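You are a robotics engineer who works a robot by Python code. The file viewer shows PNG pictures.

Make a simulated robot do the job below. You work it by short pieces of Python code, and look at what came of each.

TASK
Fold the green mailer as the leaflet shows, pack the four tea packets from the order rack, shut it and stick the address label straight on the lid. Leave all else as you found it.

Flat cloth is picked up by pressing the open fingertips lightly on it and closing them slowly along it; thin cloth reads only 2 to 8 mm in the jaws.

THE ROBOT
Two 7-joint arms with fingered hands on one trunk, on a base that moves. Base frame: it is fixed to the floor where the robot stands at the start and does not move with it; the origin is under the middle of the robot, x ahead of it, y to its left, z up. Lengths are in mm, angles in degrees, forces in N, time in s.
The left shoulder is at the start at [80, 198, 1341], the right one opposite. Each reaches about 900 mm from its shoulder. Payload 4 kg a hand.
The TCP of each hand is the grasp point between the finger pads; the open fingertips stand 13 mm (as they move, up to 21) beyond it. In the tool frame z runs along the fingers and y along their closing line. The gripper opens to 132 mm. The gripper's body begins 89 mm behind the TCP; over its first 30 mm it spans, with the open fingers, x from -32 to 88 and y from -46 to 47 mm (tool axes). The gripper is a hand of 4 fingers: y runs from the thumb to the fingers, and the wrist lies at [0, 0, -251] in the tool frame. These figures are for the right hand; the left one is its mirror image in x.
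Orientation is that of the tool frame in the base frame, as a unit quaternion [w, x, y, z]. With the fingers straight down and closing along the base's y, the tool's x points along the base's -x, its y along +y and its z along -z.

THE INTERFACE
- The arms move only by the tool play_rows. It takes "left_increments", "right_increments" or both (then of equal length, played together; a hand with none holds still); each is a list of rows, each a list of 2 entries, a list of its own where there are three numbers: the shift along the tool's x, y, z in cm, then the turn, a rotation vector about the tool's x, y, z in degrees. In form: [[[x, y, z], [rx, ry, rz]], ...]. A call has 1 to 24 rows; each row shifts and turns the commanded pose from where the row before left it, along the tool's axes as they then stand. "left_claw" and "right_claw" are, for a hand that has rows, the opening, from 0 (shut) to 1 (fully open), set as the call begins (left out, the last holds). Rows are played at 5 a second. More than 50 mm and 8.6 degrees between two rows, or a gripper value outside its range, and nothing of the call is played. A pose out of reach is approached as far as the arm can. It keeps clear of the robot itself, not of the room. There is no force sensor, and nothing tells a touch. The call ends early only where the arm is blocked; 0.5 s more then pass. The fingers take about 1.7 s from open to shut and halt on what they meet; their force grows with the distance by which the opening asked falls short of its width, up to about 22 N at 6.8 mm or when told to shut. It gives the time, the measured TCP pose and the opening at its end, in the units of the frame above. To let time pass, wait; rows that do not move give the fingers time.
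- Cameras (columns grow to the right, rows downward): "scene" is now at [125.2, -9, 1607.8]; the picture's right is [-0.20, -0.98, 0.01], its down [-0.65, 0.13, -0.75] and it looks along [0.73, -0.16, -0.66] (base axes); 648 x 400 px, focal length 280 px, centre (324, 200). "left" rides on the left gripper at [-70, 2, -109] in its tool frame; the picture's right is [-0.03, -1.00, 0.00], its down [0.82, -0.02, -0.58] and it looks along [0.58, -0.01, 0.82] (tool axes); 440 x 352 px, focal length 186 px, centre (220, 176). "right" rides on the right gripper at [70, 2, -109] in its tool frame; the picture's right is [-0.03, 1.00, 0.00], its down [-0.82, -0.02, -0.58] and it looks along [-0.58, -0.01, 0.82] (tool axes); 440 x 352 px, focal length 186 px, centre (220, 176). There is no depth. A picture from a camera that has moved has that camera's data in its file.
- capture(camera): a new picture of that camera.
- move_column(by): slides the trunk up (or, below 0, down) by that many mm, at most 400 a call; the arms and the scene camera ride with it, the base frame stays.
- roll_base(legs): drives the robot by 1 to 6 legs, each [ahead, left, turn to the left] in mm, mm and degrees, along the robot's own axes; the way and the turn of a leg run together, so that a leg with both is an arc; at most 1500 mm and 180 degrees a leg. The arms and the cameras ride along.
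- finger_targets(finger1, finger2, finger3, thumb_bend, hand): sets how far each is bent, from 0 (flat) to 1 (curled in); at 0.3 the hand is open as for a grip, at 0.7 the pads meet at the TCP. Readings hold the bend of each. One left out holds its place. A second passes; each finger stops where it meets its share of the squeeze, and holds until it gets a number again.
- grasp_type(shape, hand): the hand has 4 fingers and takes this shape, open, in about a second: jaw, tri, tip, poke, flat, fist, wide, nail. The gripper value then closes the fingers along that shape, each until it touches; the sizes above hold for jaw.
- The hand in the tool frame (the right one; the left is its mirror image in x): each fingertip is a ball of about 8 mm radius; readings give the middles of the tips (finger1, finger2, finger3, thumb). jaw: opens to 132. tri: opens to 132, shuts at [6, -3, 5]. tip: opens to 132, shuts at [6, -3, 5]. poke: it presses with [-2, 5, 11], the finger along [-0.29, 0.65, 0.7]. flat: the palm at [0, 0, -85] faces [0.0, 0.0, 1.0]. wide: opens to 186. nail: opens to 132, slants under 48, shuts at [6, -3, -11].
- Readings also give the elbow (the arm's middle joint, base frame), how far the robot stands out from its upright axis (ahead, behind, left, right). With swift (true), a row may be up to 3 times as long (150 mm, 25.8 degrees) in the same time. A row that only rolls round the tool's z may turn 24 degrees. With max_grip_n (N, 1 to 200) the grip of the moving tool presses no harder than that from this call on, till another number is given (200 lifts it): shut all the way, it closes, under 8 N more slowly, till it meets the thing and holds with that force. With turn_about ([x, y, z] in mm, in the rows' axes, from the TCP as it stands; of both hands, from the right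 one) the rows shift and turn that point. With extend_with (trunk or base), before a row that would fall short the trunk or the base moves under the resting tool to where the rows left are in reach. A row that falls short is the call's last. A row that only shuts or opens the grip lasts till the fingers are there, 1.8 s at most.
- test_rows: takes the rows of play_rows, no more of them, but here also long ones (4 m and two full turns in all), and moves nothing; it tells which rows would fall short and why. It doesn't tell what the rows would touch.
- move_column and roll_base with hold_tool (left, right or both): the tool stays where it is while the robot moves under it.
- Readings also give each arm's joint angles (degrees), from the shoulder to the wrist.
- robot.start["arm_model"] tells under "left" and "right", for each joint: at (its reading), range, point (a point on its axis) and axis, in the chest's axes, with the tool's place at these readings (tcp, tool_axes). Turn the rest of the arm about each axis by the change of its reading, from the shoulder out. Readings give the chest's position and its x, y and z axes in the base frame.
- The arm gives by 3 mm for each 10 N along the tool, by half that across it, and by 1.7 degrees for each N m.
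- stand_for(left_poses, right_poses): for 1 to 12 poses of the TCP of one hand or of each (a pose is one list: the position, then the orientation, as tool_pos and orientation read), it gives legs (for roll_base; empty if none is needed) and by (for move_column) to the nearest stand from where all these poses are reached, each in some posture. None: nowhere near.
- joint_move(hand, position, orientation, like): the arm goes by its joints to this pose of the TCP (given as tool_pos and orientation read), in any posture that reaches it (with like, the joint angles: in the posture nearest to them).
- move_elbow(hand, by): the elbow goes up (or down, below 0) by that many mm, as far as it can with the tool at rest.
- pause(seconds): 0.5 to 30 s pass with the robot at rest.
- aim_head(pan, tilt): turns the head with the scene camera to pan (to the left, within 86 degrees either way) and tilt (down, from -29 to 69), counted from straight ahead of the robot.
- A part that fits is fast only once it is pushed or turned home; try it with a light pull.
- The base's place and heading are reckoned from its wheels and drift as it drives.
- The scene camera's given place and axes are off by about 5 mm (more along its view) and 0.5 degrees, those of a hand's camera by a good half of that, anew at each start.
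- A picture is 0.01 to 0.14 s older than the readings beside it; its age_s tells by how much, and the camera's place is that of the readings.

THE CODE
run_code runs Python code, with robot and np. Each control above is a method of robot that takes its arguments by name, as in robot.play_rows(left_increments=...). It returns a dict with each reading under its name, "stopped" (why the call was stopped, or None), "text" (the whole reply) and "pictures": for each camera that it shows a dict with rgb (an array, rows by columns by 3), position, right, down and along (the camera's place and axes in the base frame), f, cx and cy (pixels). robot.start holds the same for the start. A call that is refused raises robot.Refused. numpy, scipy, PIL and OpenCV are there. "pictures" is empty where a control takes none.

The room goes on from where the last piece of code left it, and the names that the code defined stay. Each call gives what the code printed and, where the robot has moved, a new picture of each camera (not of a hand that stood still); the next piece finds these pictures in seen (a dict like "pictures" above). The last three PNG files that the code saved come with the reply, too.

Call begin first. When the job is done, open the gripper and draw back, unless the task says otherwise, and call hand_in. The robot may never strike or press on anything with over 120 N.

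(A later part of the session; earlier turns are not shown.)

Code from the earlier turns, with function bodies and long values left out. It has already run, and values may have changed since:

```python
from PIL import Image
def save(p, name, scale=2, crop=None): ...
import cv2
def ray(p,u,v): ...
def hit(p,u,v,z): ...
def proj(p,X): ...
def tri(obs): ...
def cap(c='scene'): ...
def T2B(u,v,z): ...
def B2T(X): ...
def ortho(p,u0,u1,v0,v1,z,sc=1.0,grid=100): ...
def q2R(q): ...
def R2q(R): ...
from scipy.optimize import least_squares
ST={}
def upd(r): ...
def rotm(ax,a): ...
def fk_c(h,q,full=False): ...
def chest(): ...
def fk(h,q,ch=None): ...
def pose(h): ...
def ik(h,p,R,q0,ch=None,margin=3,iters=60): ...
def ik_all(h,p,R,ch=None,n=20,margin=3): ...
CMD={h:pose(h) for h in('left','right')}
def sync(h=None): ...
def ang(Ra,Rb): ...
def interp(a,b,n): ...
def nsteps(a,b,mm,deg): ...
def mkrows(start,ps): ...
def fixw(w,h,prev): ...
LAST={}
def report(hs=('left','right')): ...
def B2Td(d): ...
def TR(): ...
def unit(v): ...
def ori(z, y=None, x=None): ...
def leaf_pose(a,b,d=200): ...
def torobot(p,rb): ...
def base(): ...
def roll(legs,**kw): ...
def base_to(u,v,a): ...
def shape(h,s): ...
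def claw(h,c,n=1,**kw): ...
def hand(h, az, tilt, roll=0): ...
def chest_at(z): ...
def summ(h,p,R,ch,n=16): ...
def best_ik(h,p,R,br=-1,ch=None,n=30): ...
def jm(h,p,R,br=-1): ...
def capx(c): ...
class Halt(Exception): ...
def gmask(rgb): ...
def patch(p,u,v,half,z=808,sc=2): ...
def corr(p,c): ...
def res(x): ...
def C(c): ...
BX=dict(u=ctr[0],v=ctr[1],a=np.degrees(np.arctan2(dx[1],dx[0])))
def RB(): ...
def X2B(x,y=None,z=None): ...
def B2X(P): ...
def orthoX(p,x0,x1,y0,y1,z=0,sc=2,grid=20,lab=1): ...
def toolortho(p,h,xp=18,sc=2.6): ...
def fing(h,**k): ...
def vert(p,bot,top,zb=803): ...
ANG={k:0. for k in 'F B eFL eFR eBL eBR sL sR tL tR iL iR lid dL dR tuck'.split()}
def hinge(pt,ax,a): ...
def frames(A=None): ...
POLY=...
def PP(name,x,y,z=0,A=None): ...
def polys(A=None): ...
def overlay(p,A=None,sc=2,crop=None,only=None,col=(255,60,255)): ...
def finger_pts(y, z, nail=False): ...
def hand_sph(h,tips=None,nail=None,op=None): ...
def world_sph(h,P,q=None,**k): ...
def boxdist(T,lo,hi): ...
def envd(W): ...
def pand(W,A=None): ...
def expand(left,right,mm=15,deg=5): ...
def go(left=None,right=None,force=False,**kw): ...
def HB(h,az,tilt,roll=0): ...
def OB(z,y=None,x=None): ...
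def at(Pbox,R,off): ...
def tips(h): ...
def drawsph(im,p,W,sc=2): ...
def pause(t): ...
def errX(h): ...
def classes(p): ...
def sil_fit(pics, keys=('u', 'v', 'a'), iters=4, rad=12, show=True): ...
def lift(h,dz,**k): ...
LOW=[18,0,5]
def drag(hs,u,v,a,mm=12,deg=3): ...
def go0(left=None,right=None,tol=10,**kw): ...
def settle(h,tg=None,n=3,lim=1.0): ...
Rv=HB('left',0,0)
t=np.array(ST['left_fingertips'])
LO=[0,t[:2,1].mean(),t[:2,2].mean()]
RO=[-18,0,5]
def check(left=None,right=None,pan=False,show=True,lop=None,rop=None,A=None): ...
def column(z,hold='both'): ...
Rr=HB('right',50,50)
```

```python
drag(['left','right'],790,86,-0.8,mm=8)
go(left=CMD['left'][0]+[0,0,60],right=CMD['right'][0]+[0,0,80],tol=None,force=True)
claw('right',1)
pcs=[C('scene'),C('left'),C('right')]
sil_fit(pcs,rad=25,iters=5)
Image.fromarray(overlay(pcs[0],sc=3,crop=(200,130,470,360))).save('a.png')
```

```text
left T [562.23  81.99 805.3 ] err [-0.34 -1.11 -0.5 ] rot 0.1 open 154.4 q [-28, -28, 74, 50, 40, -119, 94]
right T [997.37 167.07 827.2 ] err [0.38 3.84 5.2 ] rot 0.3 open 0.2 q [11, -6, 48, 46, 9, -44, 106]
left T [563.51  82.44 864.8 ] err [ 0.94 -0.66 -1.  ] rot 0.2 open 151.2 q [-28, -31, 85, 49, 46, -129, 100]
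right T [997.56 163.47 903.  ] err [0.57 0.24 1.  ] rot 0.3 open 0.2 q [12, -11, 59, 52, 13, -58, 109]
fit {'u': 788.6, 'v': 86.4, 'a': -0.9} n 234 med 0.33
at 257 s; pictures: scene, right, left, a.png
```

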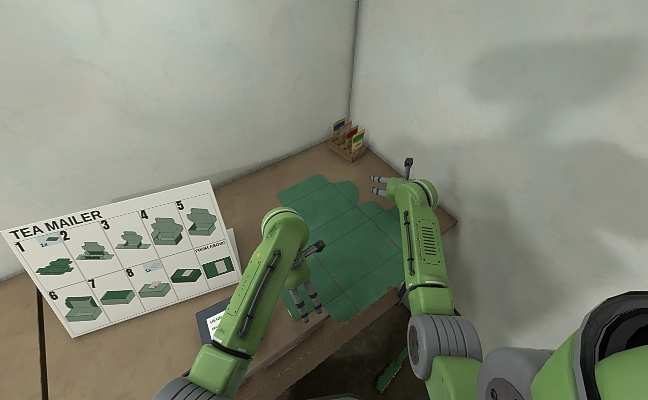

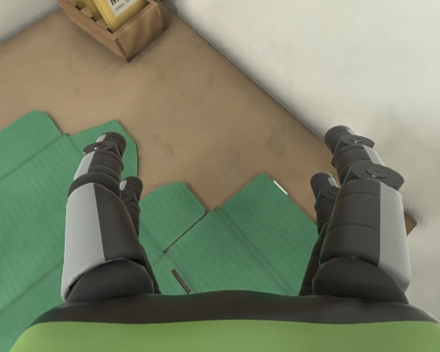

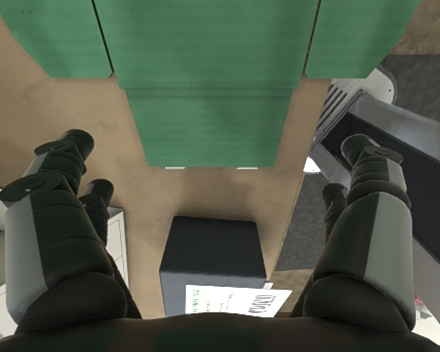

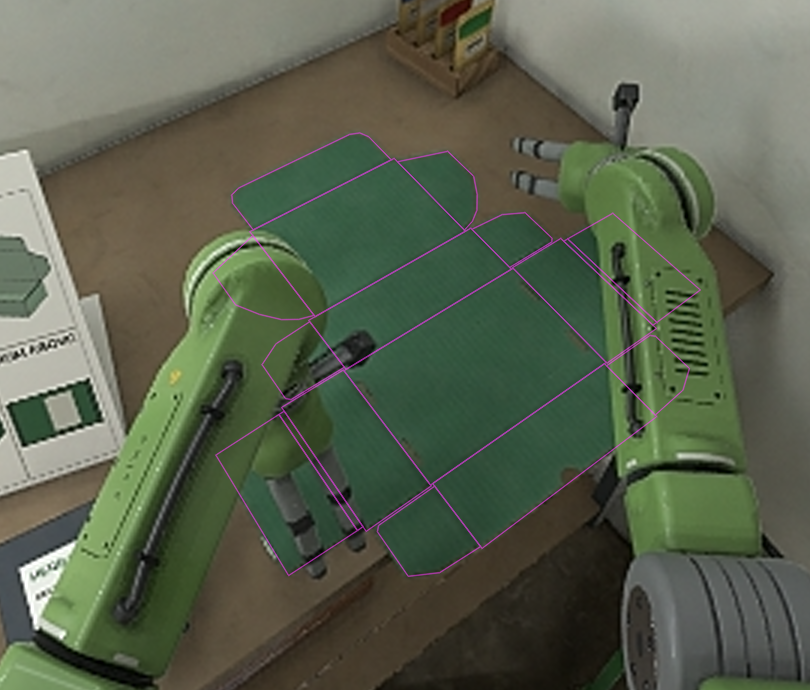

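```python
shape('left','jaw')
Rh=HB('left',10,45)
go(left=[at([-100,20,70],HB('left',5,25),LOW),at([-40,40,22],Rh,LOW)],lc=0.3); settle('left')
go(left=at([-40,40,2],Rh,LOW),tol=None,force=True,mm=8); print(errX('left'),tips('left')[1:3])
shape('right','nail'); claw('right',0.3)
for i in range(3): fing('right',finger1=0.1,finger2=0.1)
def RH(t): return OB([0,np.sin(np.radians(t)),-np.cos(np.radians(t))],x=[-1,0,0])
HK=[0,-28,-11]
def arcF(th,r=62,x=50,off=10):
    t=np.radians(th); return [x,-72-r*np.cos(t)-off*np.sin(t),r*np.sin(t)-off*np.cos(t)]
Rn=RH(18)
W=[at([110,-80,110],HB('right',130,20),HK),at([50,-168,40],Rn,HK),at([50,-165,-15],Rn,HK),at([50,-134,-15],Rn,HK)]
check(right=W,pan=True)
go(right=W[:3]); settle('right'); go(right=W[3],mm=8)
```

```text
left T [759.96 128.87 841.8 ] err [ 1.7   0.38 -1.46] rot 0.2 open 39.6 q [-28, -14, 56, 53, 39, -64, 75]
left T [759.02 128.29 829.8 ] err [ 0.76 -0.2   6.54] rot 0.2 open 40.2 q [-28, -14, 54, 52, 39, -62, 73]
[ 0.76 -0.19  6.54] [[-43.51  66.79   8.6 ]
 [-34.06  13.32   8.3 ]]
[0.47, 0.47, 0.62, 0.41] [[18.0, 47.9, -0.7], [-18.2, 47.9, -2.3], [-18.3, -27.3, -10.3], [18.7, -27.9, -10.7]]
[0.35, 0.36, 0.62, 0.4] [[17.3, 67.5, 2.0], [-17.9, 65.0, 2.4], [-18.3, -27.3, -10.3], [18.7, -27.9, -10.7]]
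[0.1, 0.11, 0.62, 0.4] [[18.2, 93.7, -6.4], [-18.8, 94.7, -5.7], [-18.3, -27.3, -10.3], [18.7, -27.9, -10.7]]
check {'r.table': 12, 'r.base': 10, 'r.F': 7} ik {'right': 0.2} {'right': [18, -30, 52, 77, 46, -105, -11]}
right T [836.77 -48.76 785.9 ] err [ 0.2   0.5  -2.29] rot 0.3 open 107.5 q [24, -36, 56, 81, 49, -107, -15]
right T [837.   -17.15 790.4 ] err [-0.03  1.12  2.21] rot 0.4 open 108.3 q [20, -32, 56, 77, 47, -106, -11]
at 279 s; pictures: scene, right, left
```

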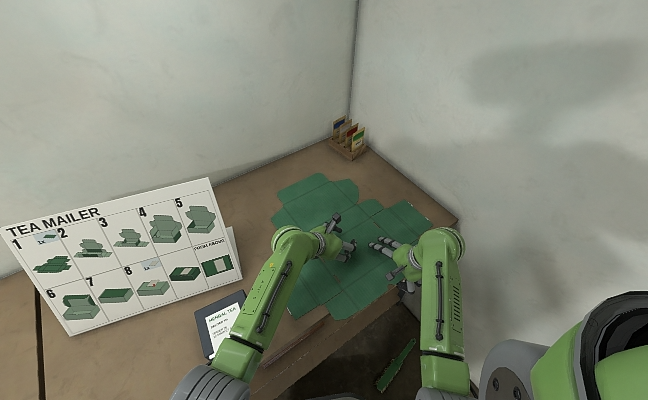

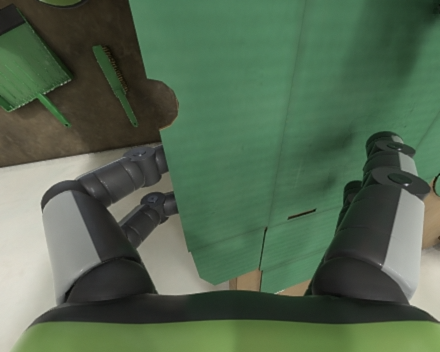

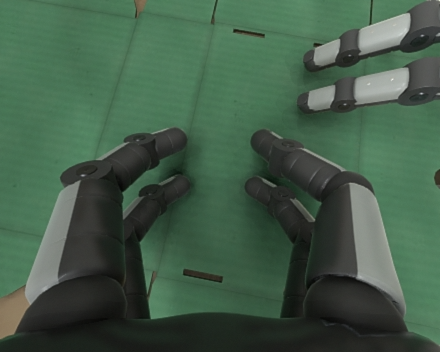

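```python
def views(A=None,sc=1.5,crop=(220,140,460,360),pcs=None,name='a.png',only=None):
    pcs=pcs or [C('scene'),C('left'),C('right')]
    h_=int(352*sc); s0=h_/(crop[3]-crop[1])
    ims_=[overlay(pcs[0],A,sc=s0,crop=crop,only=only)]+[overlay(p,A,sc=sc,only=only) for p in pcs[1:]]
    Image.fromarray(np.hstack([cv2.resize(i,(i.shape[1],h_)) for i in ims_])).save(name); return pcs
go(right=[at(arcF(t),Rn,HK) for t in range(0,91,15)],mm=10,tol=None)
pcs=views({'F':90}); print(errX('right'),tips('right')[2:])
go(right=[at(arcF(t),Rn,HK) for t in (75,60,45)],mm=10,tol=None)
pcs=views({'F':45},name='b.png')
```

```text
right T [837.98  33.87 867.8 ] err [0.18 0.14 2.61] rot 0.4 open 109.7 q [14, -28, 67, 72, 52, -119, 3]
[0.17 0.15 2.61] [[ 68.09 -83.89  63.51]
 [ 31.4  -82.55  62.33]]
right T [837.53  -5.65 839.6 ] err [ 0.34  1.53 -0.36] rot 0.4 open 107.6 q [18, -34, 64, 77, 51, -115, -4]
at 283 s; pictures: scene, right, a.png, b.png
```

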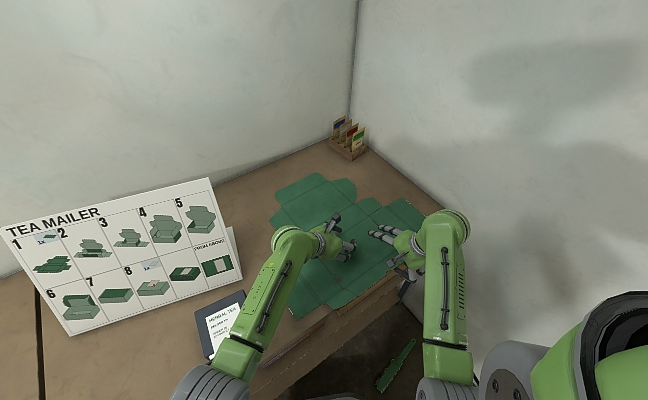

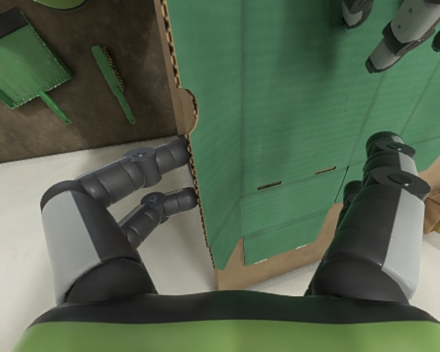

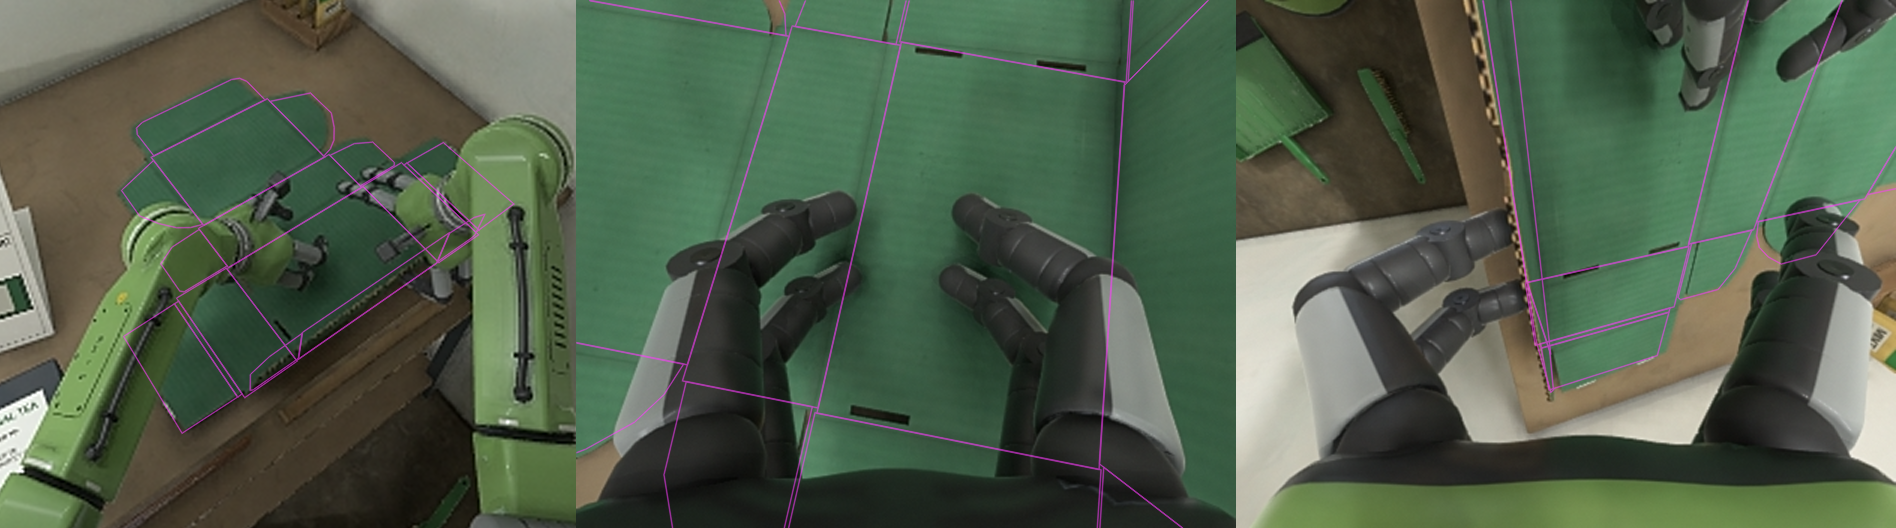

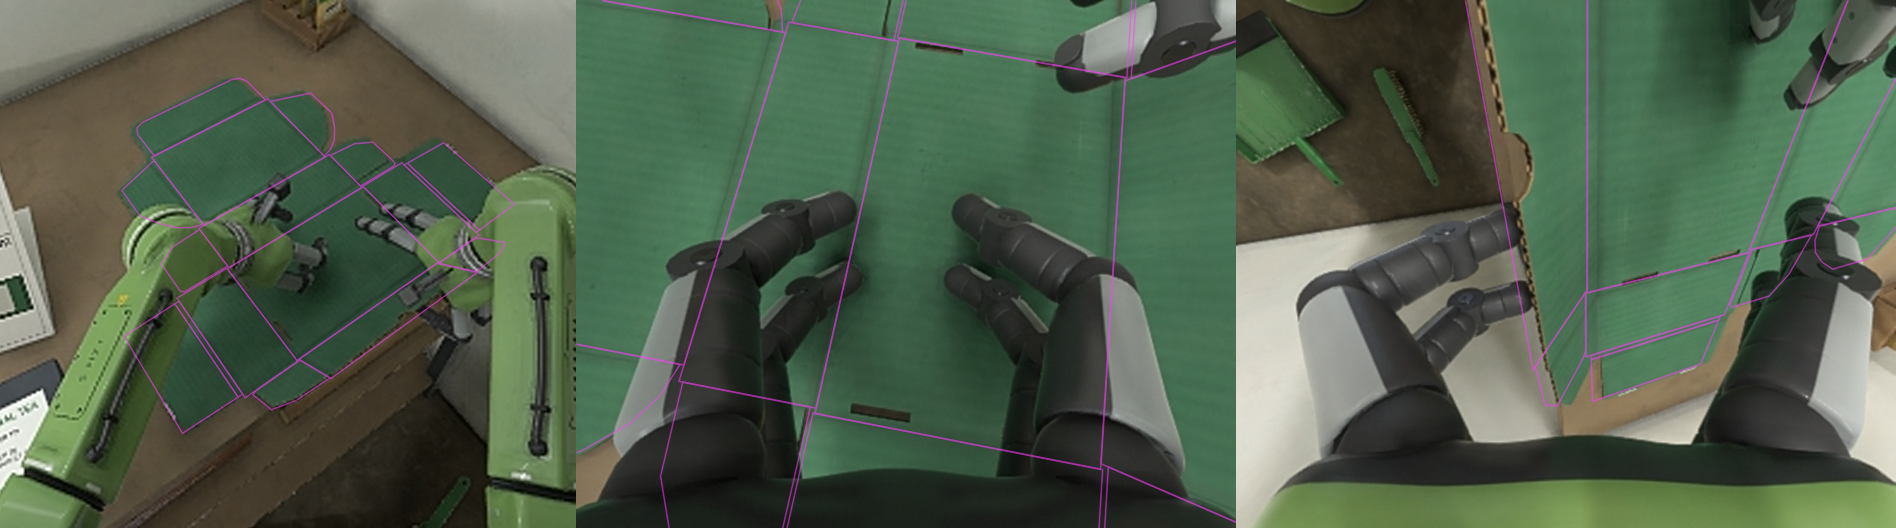

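```python
go(right=[at(arcF(t),Rn,HK) for t in (30,15,0)],mm=10,tol=None)
pcs=[C('scene'),C('left'),C('right')]
ANG['F']=30; sil_fit(pcs,keys=('u','v','a'),rad=10); 
views(pcs=pcs)
```

```text
right T [837.06 -17.23 794.5 ] err [0.03 1.04 1.31] rot 0.4 open 107.5 q [20, -33, 58, 76, 47, -107, -11]
fit {'u': 789.7, 'v': 91.0, 'a': 0.8} n 152 med 0.18
at 285 s; pictures: scene, right, a.png
```

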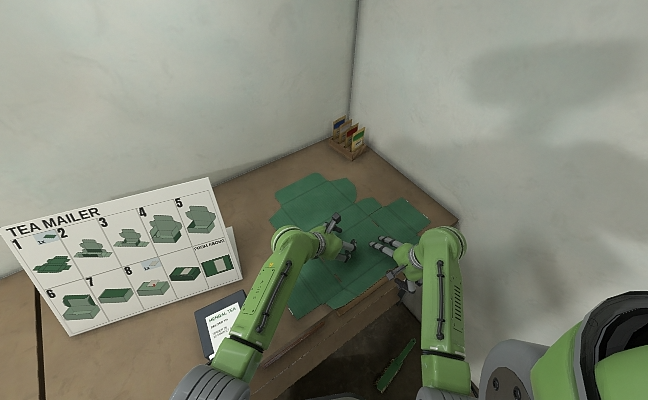

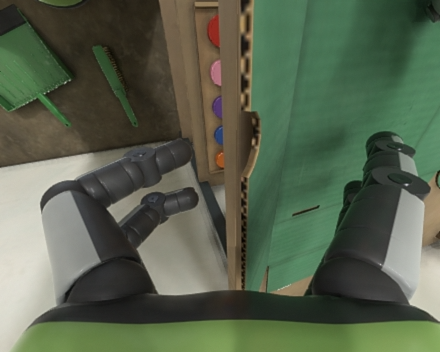

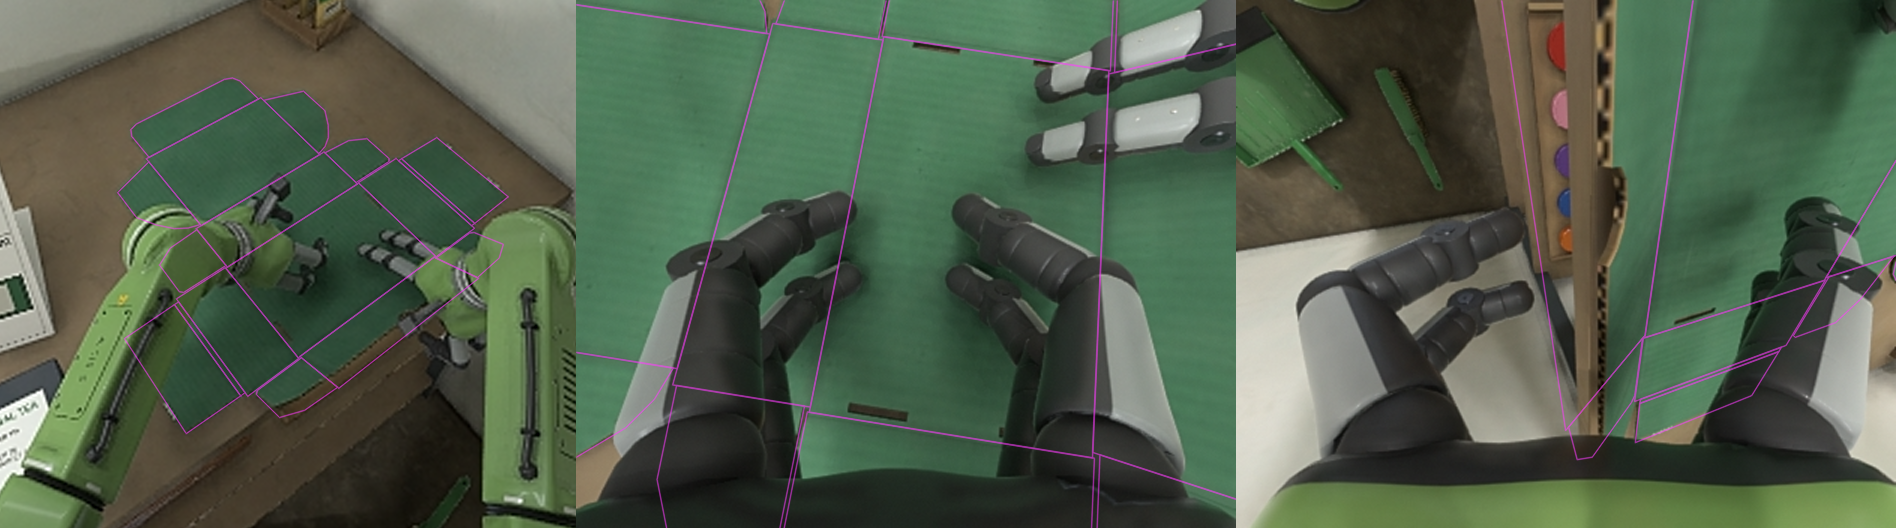

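```python
def efit(obs,keys):
    # obs: (pic,panel,a,b or None,(px,py))
    def setx(x):
        for k,v in zip(keys,x): (BX if k in BX else ANG)[k]=float(v)
    def rs(x):
        setx(x); T=frames(); r=[]
        for p,k,a,b,px in obs:
            A_=X2B((T[k]@[*a,0,1])[:3])
            o,d=ray(p,*px)
            if b is None: w=A_-o; r+=list(w-d*(w@d))
            else:
                B_=X2B((T[k]@[*b,0,1])[:3]); n=unit(np.cross(B_-A_,d)); r.append((A_-o)@n)
        return np.r_[r,(x-x0)*0.003]
    x0=np.array([(BX if k in BX else ANG)[k] for k in keys],float)
    s_=least_squares(rs,x0,diff_step=1e-4); setx(s_.x); print(dict(zip(keys,np.round(s_.x,1).tolist())),'res',np.round(s_.fun[:-len(keys)],1))
FE_=((-110,-143),(110,-143))
efit([(pcs[2],'F',*FE_,(251,60)),(pcs[2],'F',*FE_,(246,250))],['F'])
lift('left',-2)
go(right=[at(arcF(t,x=45),Rn,HK) for t in range(15,131,15)]+[at(arcF(132,x=45),Rn,HK)],mm=10,tol=None)
pcs=views({'F':130}); print(errX('right'),tips('right')[2:])
go(right=[at(arcF(t,x=45),Rn,HK) for t in range(120,44,-15)],mm=10,tol=None)
ANG['F']=90; pcs=[C('scene'),C('left'),C('right')]; sil_fit(pcs,rad=10); views(pcs=pcs,name='b.png')
```

```text
{'F': 45.8} res [-0.1  0.1]
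left T [756.44 130.24 829.7 ] err [-1.82  1.75  8.44] rot 0.3 open 41.1 q [-27, -14, 55, 53, 40, -64, 74]
right T [835.12  84.52 857.6 ] err [-0.53  0.76  1.64] rot 0.2 open 109.6 q [9, -18, 64, 63, 48, -114, 5]
[-0.52  0.76  1.64] [[ 62.47 -37.86  54.76]
 [ 26.45 -37.62  53.43]]
right T [837.78  -1.47 841.1 ] err [ 0.91 -0.27  1.14] rot 0.4 open 107.3 q [18, -33, 65, 76, 51, -115, -3]
fit {'u': 791.8, 'v': 99.1, 'a': 3.2} n 275 med 0.44
at 293 s; pictures: scene, right, a.png, b.png
```

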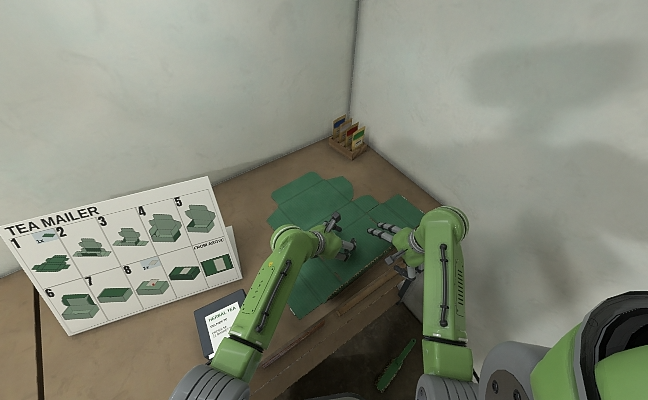

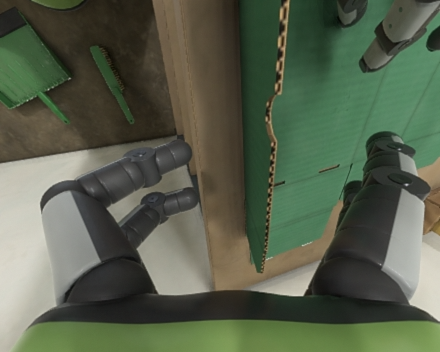

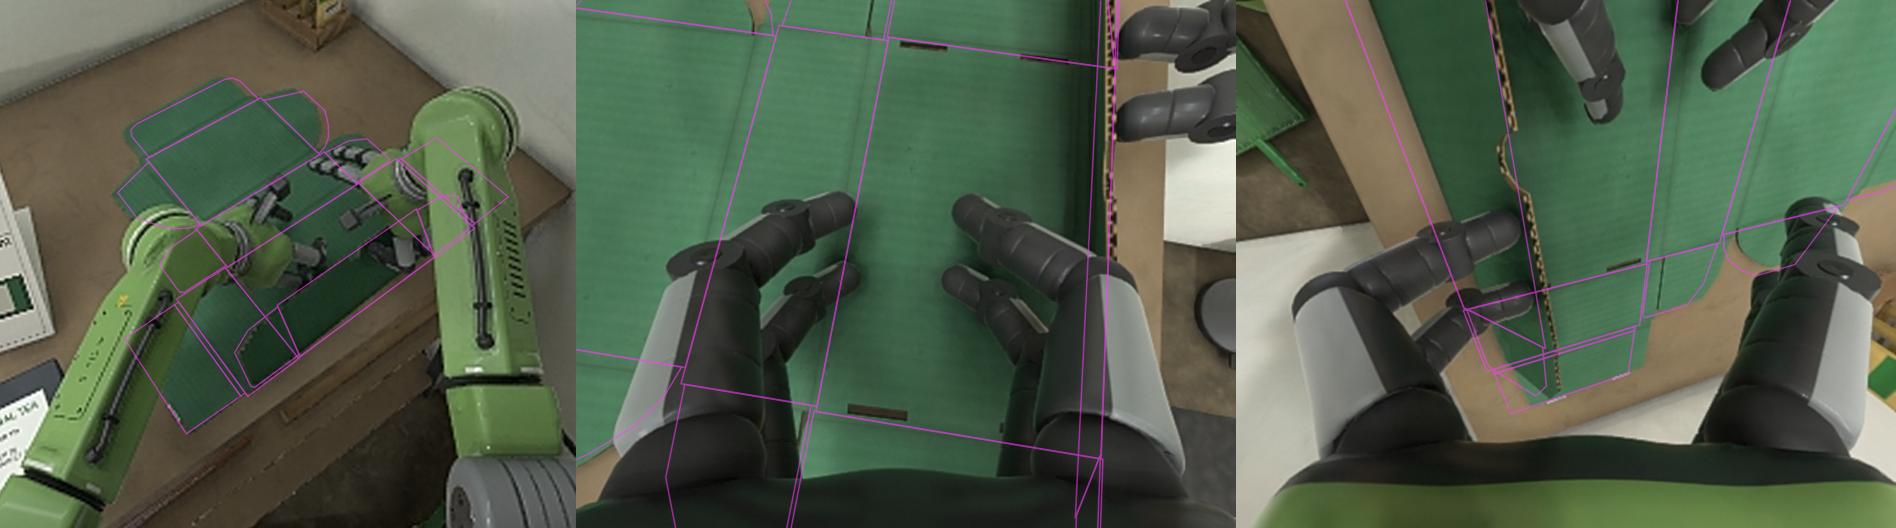

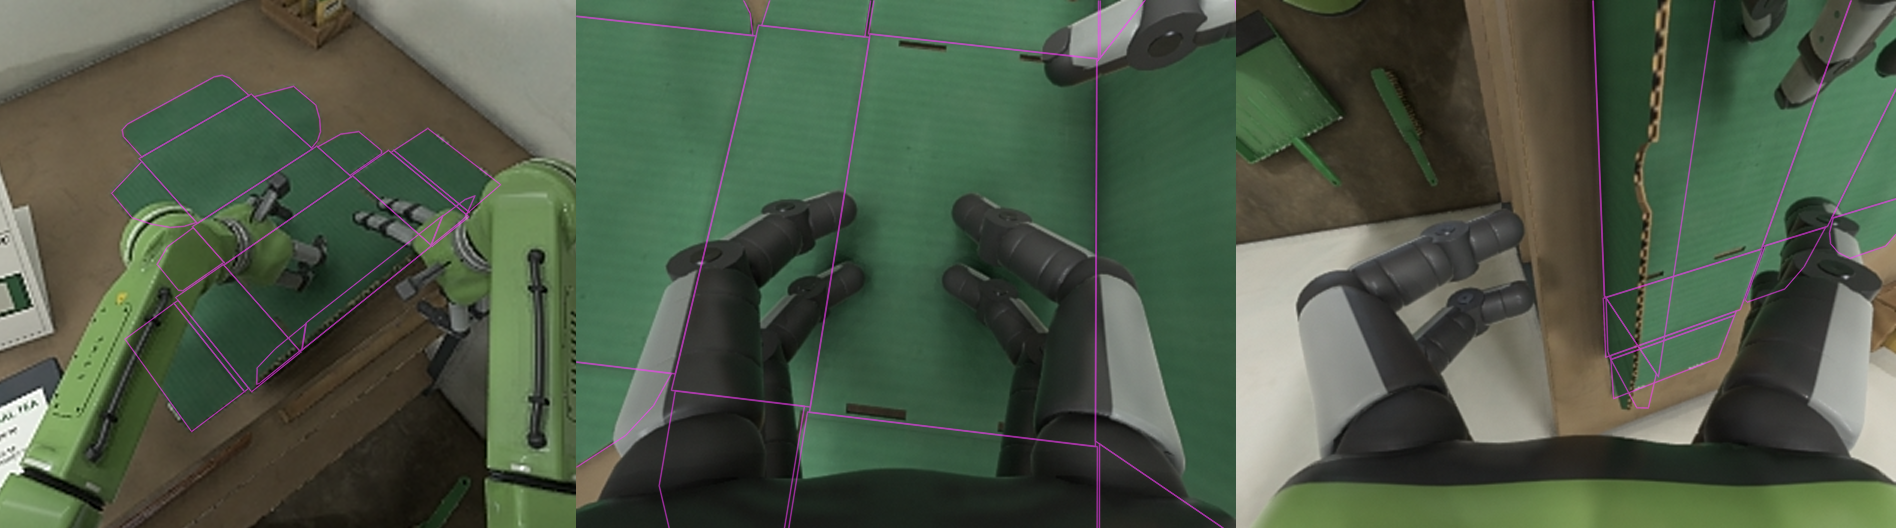

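```python
efit([(pcs[2],'F',*FE_,(280,50)),(pcs[2],'F',*FE_,(268,200))],['F'])
lift('left',18,quiet=True)
Rh=HB('left',0,45)
go(left=at([-35,55,18],Rh,LOW),force=True); settle('left')
go(left=at([-35,55,2],Rh,LOW),tol=None,force=True,mm=8)
Rn=RH(18)
go(right=[at(arcF(t,x=40),Rn,HK) for t in (60,)],mm=15,tol=None); settle('right')
check(right=[at(arcF(t,x=40),Rn,HK) for t in (75,90,105,120,137)])
go(right=[at(arcF(t,x=40),Rn,HK) for t in (75,90,105,120,137)],mm=20,tol=None,force=True)
pm=C('right')
go(right=[at(arcF(t,x=40),Rn,HK) for t in (115,90,60)],mm=25,tol=None,force=True)
ANG['F']=90; pcs=[C('scene'),C('left'),C('right')]; sil_fit(pcs,rad=10); views(pcs=pcs)
```

```text
{'F': 79.0} res [-0.6  0.6]
left T [760.21 151.77 841.1 ] err [-2.79 -0.78  1.84] rot 0.4 open 40.7 q [-23, -8, 55, 48, 48, -70, 66]
left T [763.99 152.72 828.7 ] err [0.99 0.17 5.44] rot 0.6 open 41.2 q [-23, -7, 52, 47, 48, -66, 63]
right T [835.33  20.54 852.5 ] err [-0.95  0.76  0.62] rot 0.3 open 107.3 q [16, -30, 66, 72, 52, -117, -4]
check {} ik {'right': 0.1} {'right': [7, -13, 61, 59, 47, -112, 1]}
right T [830.09  98.11 853.  ] err [-1.86  0.27  0.21] rot 0.2 open 108.2 q [7, -15, 62, 60, 48, -112, 0]
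right T [834.71  19.2  853.  ] err [-1.57 -0.57  1.12] rot 0.5 open 107.7 q [16, -31, 67, 72, 52, -116, -5]
fit {'u': 792.9, 'v': 101.1, 'a': 4.1} n 265 med 0.33
at 302 s; pictures: scene, right, left, a.png
```

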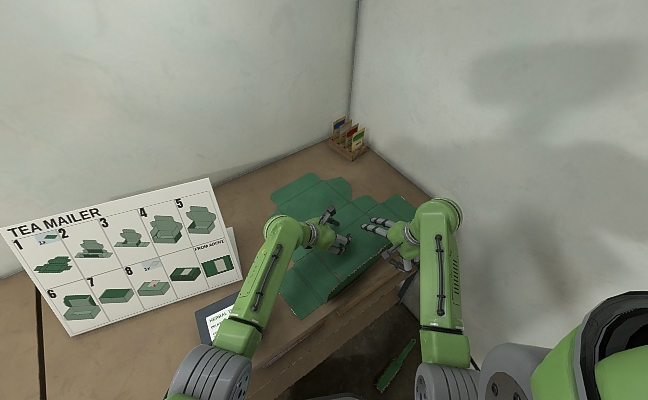

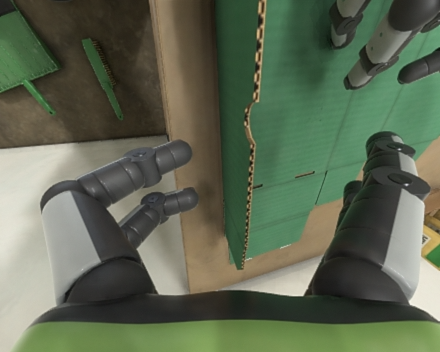

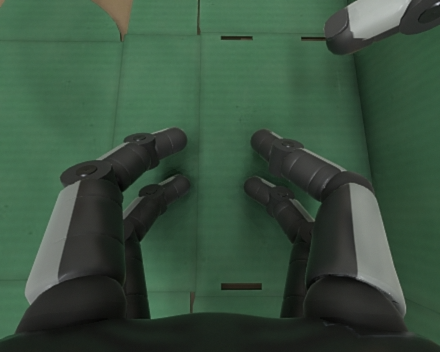

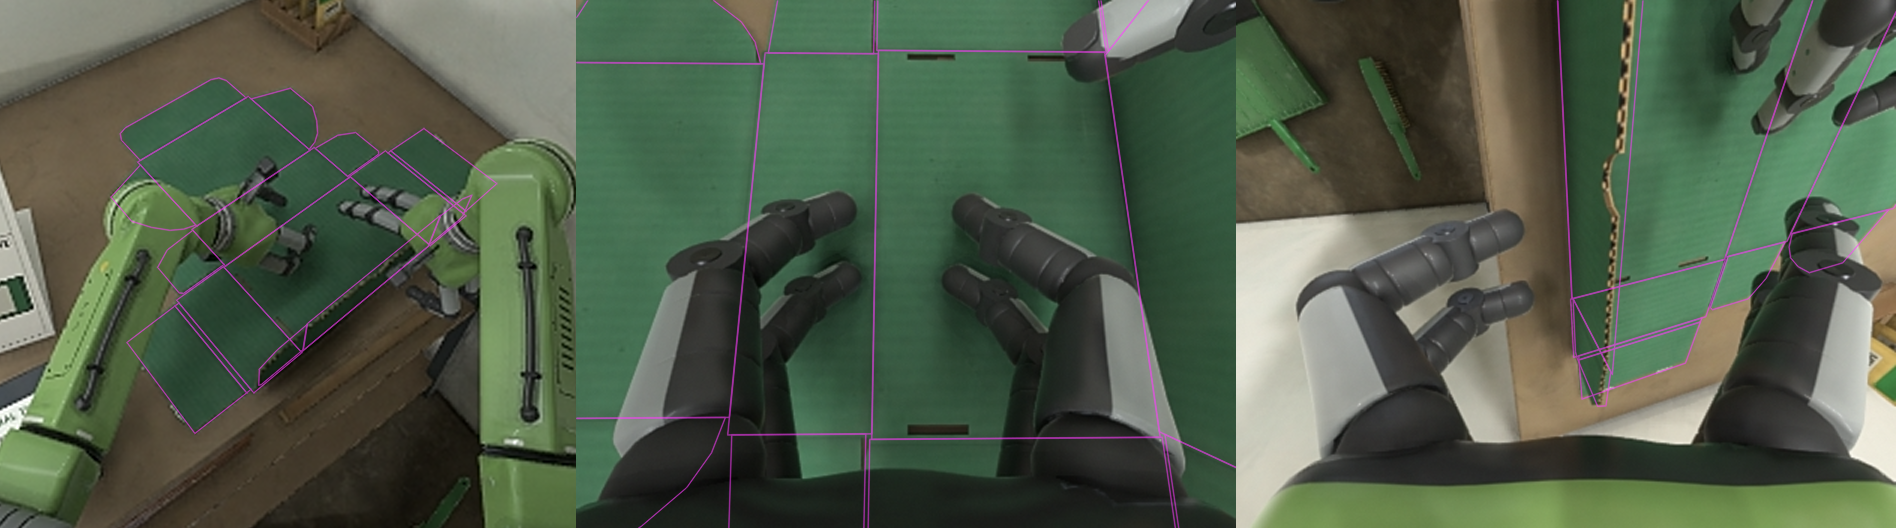

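```python
ANG['F']=130; save(overlay(pm,sc=1.5),'a.png',1)
efit([(pcs[2],'F',*FE_,(263,50)),(pcs[2],'F',*FE_,(249,200))],['F'])
b0=dict(BX); BX.update(u=665,v=62,a=-90)
def backpose(th,X=100,R=48,lean=12):
    t=np.radians(th); er=np.array([0,np.cos(t),np.sin(t)]); l=np.radians(lean)
    z=-np.array([1,0,0])*np.cos(l)-er*np.sin(l); n=np.array([0,-np.sin(t),np.cos(t)])
    return (X2B(np.array([X,72,0])+er*R-n*1.2),OB(z,x=er))
for zc in (1293,1380):
  for th in (0,45,90,135):
    print(zc,th,B2T(backpose(th)[0]),summ('right',*backpose(th),chest_at(zc)))
for th in (0,45,90,120,135):
    W=world_sph('right',backpose(th),op=2); print(th,{k:v for k,v in pand(W,{'B':th}).items() if v[0]<8},round(envd(W)['table']))
W=world_sph('right',backpose(0),op=40); print({k:v for k,v in pand(W,{'B':0}).items() if v[0]<8},round(envd(W)['table']))
BX.update(b0)
```

```text
{'F': 87.6} res [-1.1  1.1]
1293 0 [785.  -38.  803.8] [[54, -27, 36, 53, 126, -113, 98], [54, -31, 46, 43, -129, 113, -159]]
1293 45 [771.79 -38.   838.09] [[52, -53, 67, 50, -129, 102, 169], [52, -27, 11, 94, 115, -105, 68]]
1293 90 [738.2 -38.  853. ] [[47, -53, 36, 92, -123, 86, 143], [47, -48, 27, 98, 106, -86, 15]]
1293 135 [703.91 -38.   839.79] [[31, -59, 31, 93, 116, -59, -56], [31, -63, 39, 87, -94, 59, 90]]
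1380 0 [785.  -38.  803.8] [[54, 5, -8, 49, 125, -113, 83]]
1380 45 [771.79 -38.   838.09] [[52, -29, 34, 53, 115, -101, 45], [52, -29, 32, 55, -128, 101, 163]]
1380 90 [738.2 -38.  853. ] [[47, -35, 14, 85, -119, 84, 132], [47, -39, 22, 80, 110, -84, -1]]
1380 135 [703.91 -38.   839.79] [[31, -46, 24, 74, -87, 63, 76], [31, -57, 51, 51, 132, -66, -77]]
0 {'B': (-1.2, 18), 'lid': (1.4, 27), 'eBR': (4.8, 19), 'dR': (6.3, 28)} 9
45 {'B': (-1.2, 18), 'lid': (1.4, 27), 'eBR': (4.8, 19), 'dR': (6.3, 28)} 22
90 {'B': (-1.2, 27), 'lid': (1.4, 27), 'eBR': (4.8, 19), 'dR': (6.3, 28)} 32
120 {'B': (-1.2, 18), 'lid': (1.4, 27), 'eBR': (4.8, 19), 'sR': (3.7, 23), 'dR': (6.3, 28)} 27
135 {'base': (2.4, 20), 'B': (-1.2, 27), 'lid': (1.4, 27), 'eBR': (4.8, 19), 'sR': (-10.5, 23), 'tR': (3.0, 25), 'iR': (1.2, 36), 'dR': (6.3, 28)} 23
{'eBR': (7.8, 38)} 9
at 302 s; pictures: a.png
```

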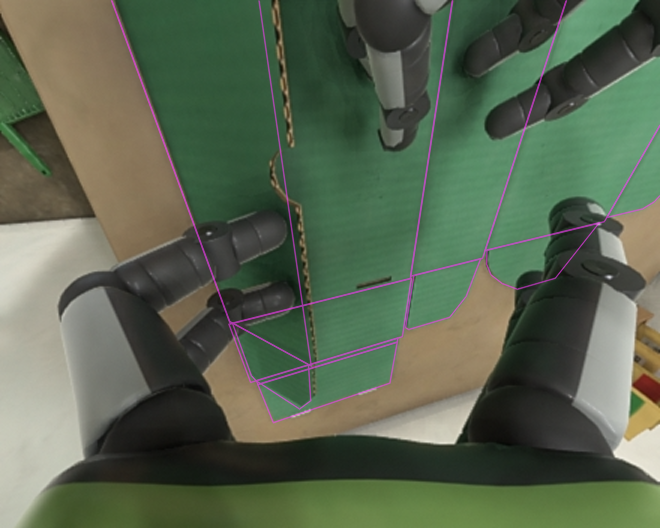

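```python
ANG['F']=88
lift('left',40,quiet=True)
go(left=(T2B(570,80,980),hand('left',30,40)),lc=0.6)
go(right=at([30,-125,120],Rn,HK)); shape('right','jaw'); claw('right',0.3)
Rp=HB('right',180,0); TIP=[0,0,5]
go(right=[at([0,-74.5,110],Rp,TIP),at([0,-74.5,85],Rp,TIP)]); settle('right')
go(right=at([0,-74.5,38],Rp,TIP),mm=15); settle('right')
claw('right',0,max_grip_n=200); print(ST['right_opening'],tips('right'))
pcs=[C('scene'),C('left'),C('right')]; sil_fit(pcs,rad=10); views(pcs=pcs)
```

```text
left T [567.6   79.13 978.6 ] err [-2.4  -0.87 -1.4 ] rot 0.3 open 77.9 q [-26, -62, 78, 103, 33, -97, 114]
right T [828.62   9.29 921.6 ] err [-1.42  0.72 -1.59] rot 0.4 open 107.7 q [16, -38, 83, 71, 59, -128, 4]
right T [800.21  29.14 894.1 ] err [ 2.02  2.31 -0.9 ] rot 0.2 open 39.2 q [3, -25, 85, 49, 54, -139, 19]
right T [797.14  24.73 846.5 ] err [-1.05 -2.1  -1.5 ] rot 0.2 open 39.2 q [3, -25, 78, 52, 48, -131, 14]
0.0 [[-20.98 -67.96  37.6 ]
 [ 15.92 -67.74  38.96]
 [ 16.09 -81.24  38.31]
 [-19.91 -83.27  38.14]]
fit {'u': 792.6, 'v': 100.3, 'a': 4.1} n 346 med 0.30
at 318 s; pictures: scene, right, left, a.png
```

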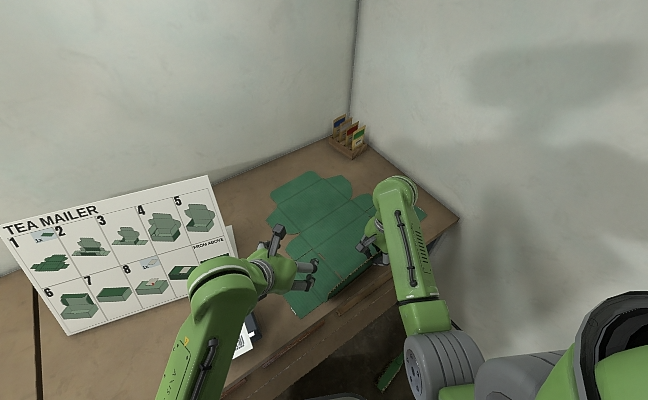

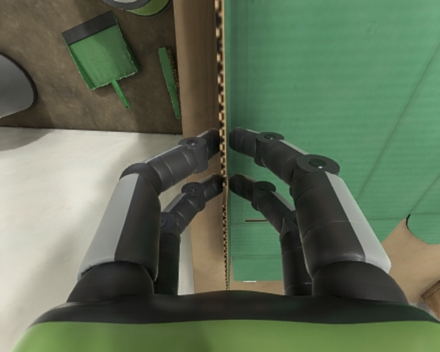

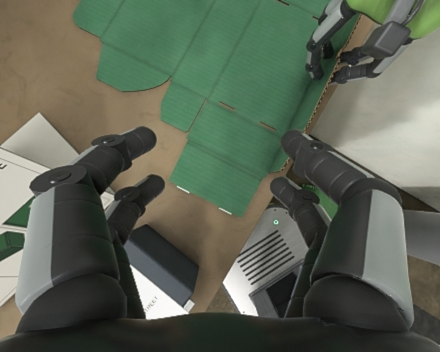

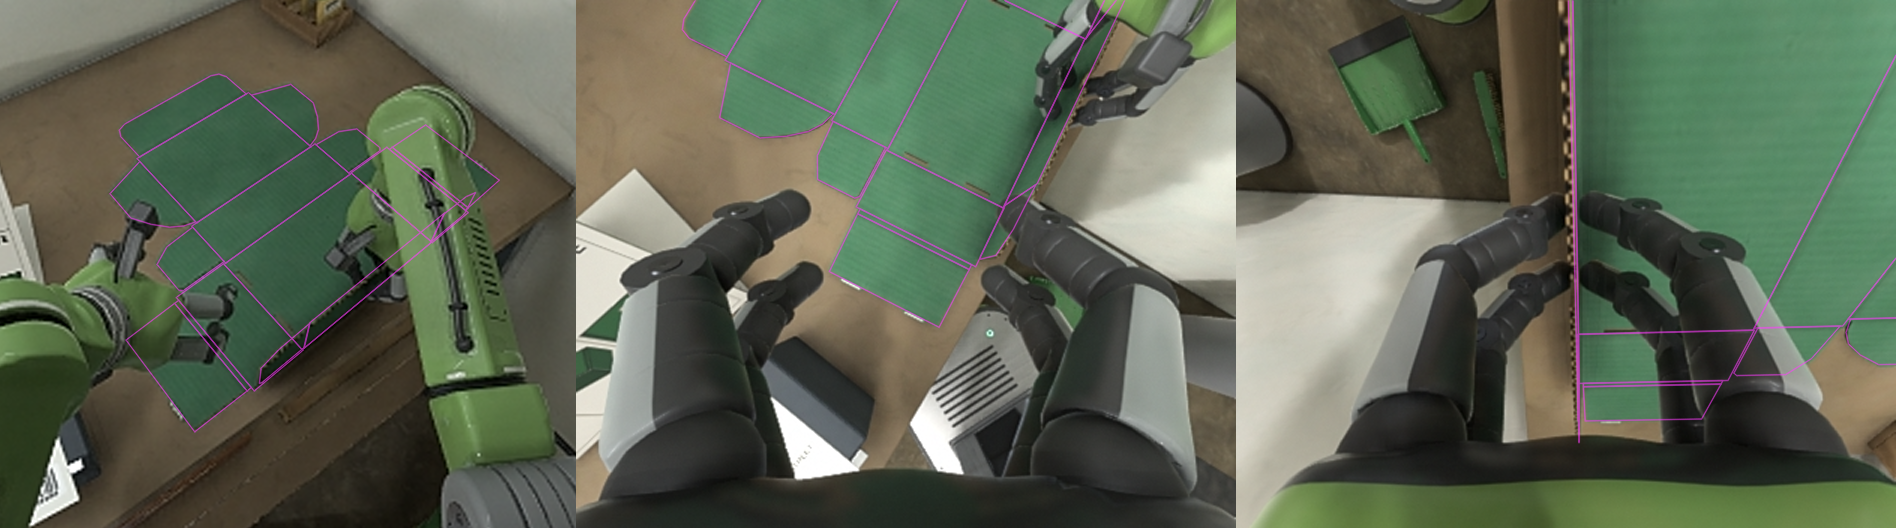

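```python
go(left=(T2B(540,150,1000),hand('left',40,40)),lc=0.3)
drag(['right'],755,90,-10,mm=12)
drag(['right'],750,70,-45,mm=12,deg=3)
pcs=[C('scene'),C('left'),C('right')]; sil_fit(pcs,rad=20,iters=5); print(tips('right'))
drag(['right'],750,58,-92,mm=12,deg=3)
pcs=[C('scene'),C('left'),C('right')]; sil_fit(pcs,rad=20,iters=5); print(tips('right')); views(pcs=pcs)
```

```text
left T [539.88 148.04 999.7 ] err [-0.12 -1.96 -0.3 ] rot 0.6 open 40.3 q [-16, -54, 80, 100, 37, -104, 117]
right T [741.34  15.4  848.4 ] err [-1.21 -2.    0.4 ] rot 0.7 open 0.0 q [-5, -37, 86, 54, 45, -127, 33]
right T [697.54  16.9  850.  ] err [-0.61 -0.77  2.  ] rot 0.5 open 0.0 q [-12, -43, 91, 54, 45, -127, 74]
fit {'u': 751.7, 'v': 68.5, 'a': -45.5} n 311 med 0.51
[[-19.32 -68.29  41.16]
 [ 16.98 -67.54  40.23]
 [ 17.91 -78.74  40.86]
 [-19.08 -79.48  39.28]]
right T [674.59  62.53 848.7 ] err [-1.69  0.68  0.7 ] rot 0.5 open 0.0 q [-17, -33, 94, 41, 44, -125, 125]
fit {'u': 749.8, 'v': 56.6, 'a': -90.9} n 293 med 0.69
[[-22.9  -68.46  39.89]
 [ 13.41 -68.35  38.89]
 [ 14.15 -79.56  39.53]
 [-22.85 -79.65  38.03]]
at 329 s; pictures: scene, right, left, a.png
```

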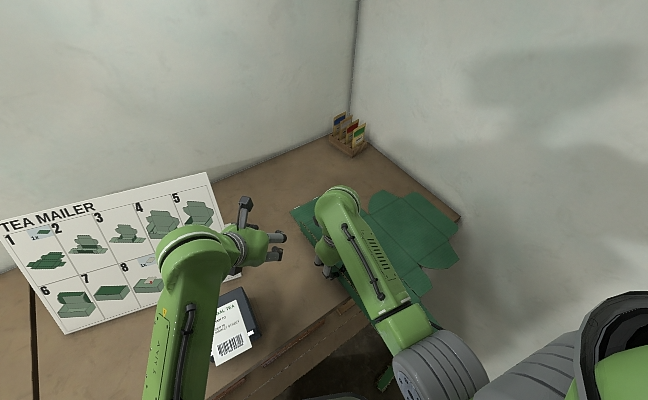

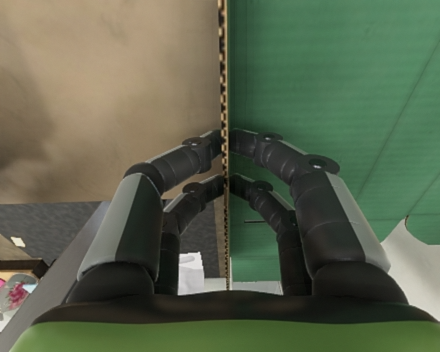

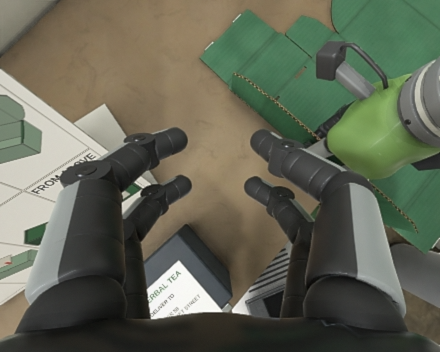

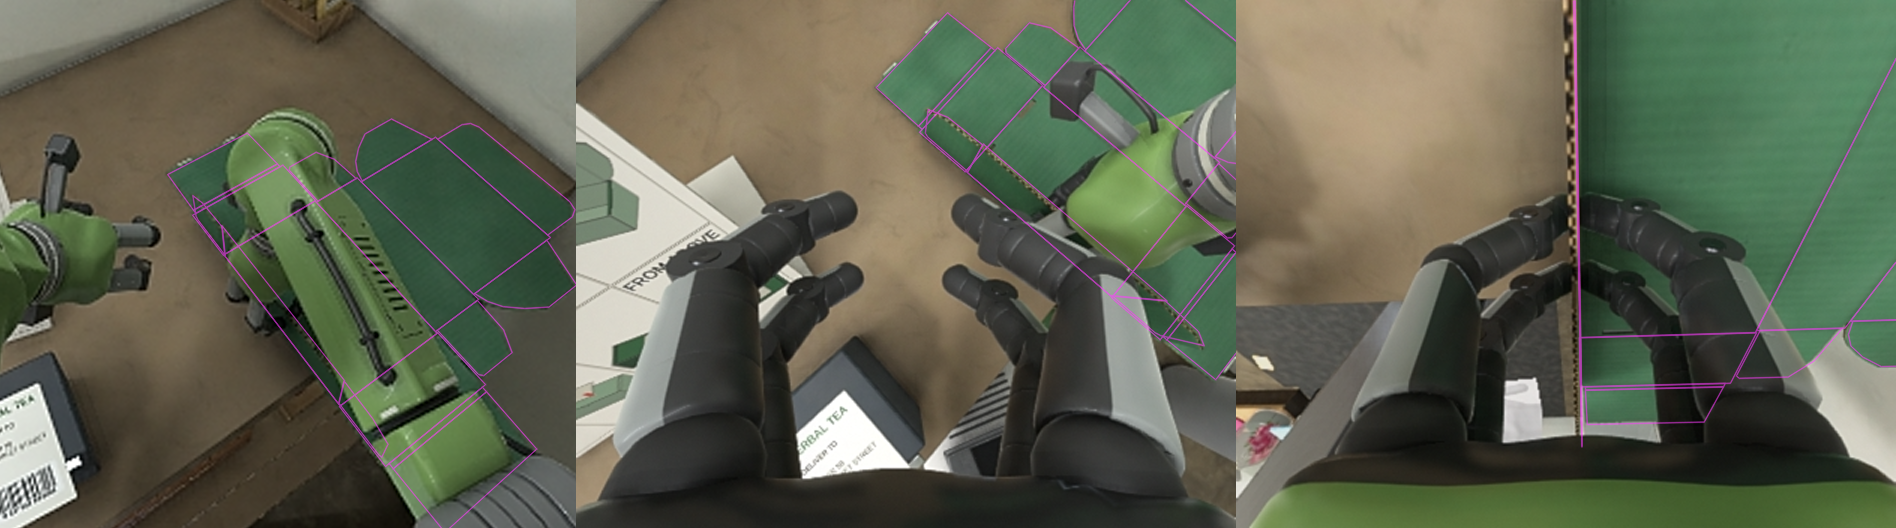

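```python
claw('right',0.35); lift('right',80)
go(right=(T2B(860,60,980),hand('right',95,25)))
pcs=[C('scene'),C('left'),C('right')]; sil_fit(pcs,rad=10)
def test(h,W,mm=50,deg=15):
    path=expand(W if h=='left' else None,W if h=='right' else None,mm=mm,deg=deg)[h]
    if len(path)>24: path=[path[int(round(i))] for i in np.linspace(0,len(path)-1,24)]
    r=robot.test_rows(**{h+'_increments':mkrows(CMD[h],path)}); print(r['text'].split('\n')[0])
def back(P,d): return (P[0]-P[1][:,2]*d,P[1])
pre=back(backpose(0),105)
W=[(T2B(900,-60,960),hand('right',95,50,40)),(pre[0]+[0,0,70],pre[1]),pre,backpose(0)]+[backpose(t) for t in (30,60,90,120,135)]
print(ang(hand('right',95,90,90),pre[1]),ang(hand('right',95,90,-90),pre[1]))
test('right',W)
for i in range(2,len(W)+1): check(right=W[:i])
```

```text
right T [671.74  61.66 929.8 ] err [-4.53 -0.2   1.8 ] rot 0.4 open 46.3 q [-17, -30, 97, 46, 60, -148, 141]
right T [856.44  59.63 981.8 ] err [-3.56 -0.37  1.8 ] rot 0.5 open 46.3 q [17, -24, 86, 62, 69, -134, 99]
fit {'u': 748.3, 'v': 57.1, 'a': -91.3} n 356 med 0.37
5.739773625407232 180.0
right hand would fall short: row 23 (row 23: the arm would meet the robot's body; short by 14.0 mm and 16.0 degrees; the last pose is in reach with the trunk moved by 100.0 mm; with extend_with the robot looks for a place from which the rows are in reach)
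check {} ik {'right': 0.0} {'right': [76, -27, 71, 22, 139, -146, 123]}
check {} ik {'right': 0.0} {'right': [76, -12, 52, 18, 132, -142, 110]}
check {'r.table': 17} ik {'right': 0.0} {'right': [58, -20, 52, 27, 126, -116, 98]}
check {'r.table': 17} ik {'right': 0.2} {'right': [57, -31, 59, 42, 119, -111, 76]}
check {'r.table': 17} ik {'right': 0.3} {'right': [56, -43, 60, 59, 113, -104, 50]}
check {'r.table': 17} ik {'right': 0.3} {'right': [55, -52, 57, 73, 108, -94, 18]}
check {'r.table': 17} ik {'right': 0.3} {'right': [52, -56, 49, 82, 108, -82, -19]}
check {'r.table': 17} ik {'right': 0.3} {'right': [50, -56, 44, 84, 111, -78, -40]}
at 333 s; pictures: scene, right
```

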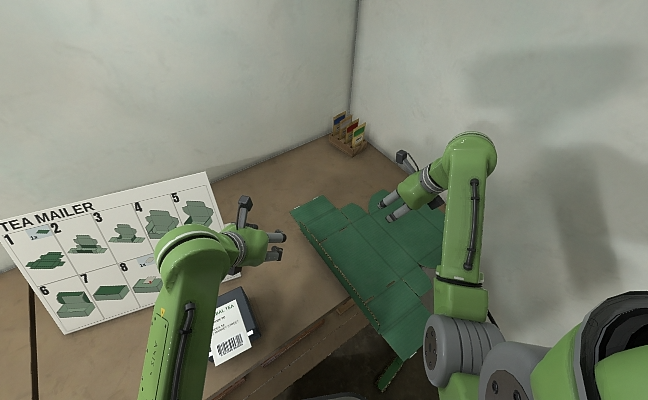

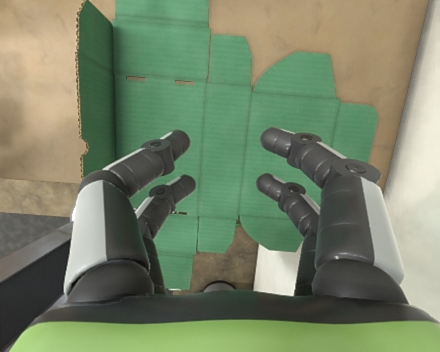

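```python
go(left=(T2B(490,150,990),hand('left',45,35)))
go(right=W[:3],rc=0.3); settle('right')
pcs=[C('scene'),C('left'),C('right')]; sil_fit(pcs,rad=10); views(pcs=pcs,crop=(250,140,490,400)); print(tips('right'),ST['chest position'])
```

```text
left T [488.86 148.52 991.1 ] err [-1.14 -1.48  1.1 ] rot 0.3 open 40.5 q [-10, -65, 89, 100, 39, -108, 118]
STOPPED stopped in row 6 (right hand): the arm was blocked (arm near the robot's body); the commanded pose is now the measured one
right T [880.39  -3.72 972.1 ] err [ -5.21 144.91 168.3 ] rot 80.8 open 38.5 q [36, -38, 88, 67, 82, -126, 100]
Traceback (most recent call last):
  File "code54", line 3, in <module>
    go(right=W[:3],rc=0.3); settle('right')
    ~~^^^^^^^^^^^^^^^^^^^^
  File "code25", line 109, in go
    go0(left,right,**kw)
    ~~~^^^^^^^^^^^^^^^^^
  File "code39", line 4, in go0
    if not ok: raise Halt('stopped')
               ^^^^^^^^^^^^^^^^^^^^^
Halt: stopped
at 336 s; pictures: scene, right, left
```

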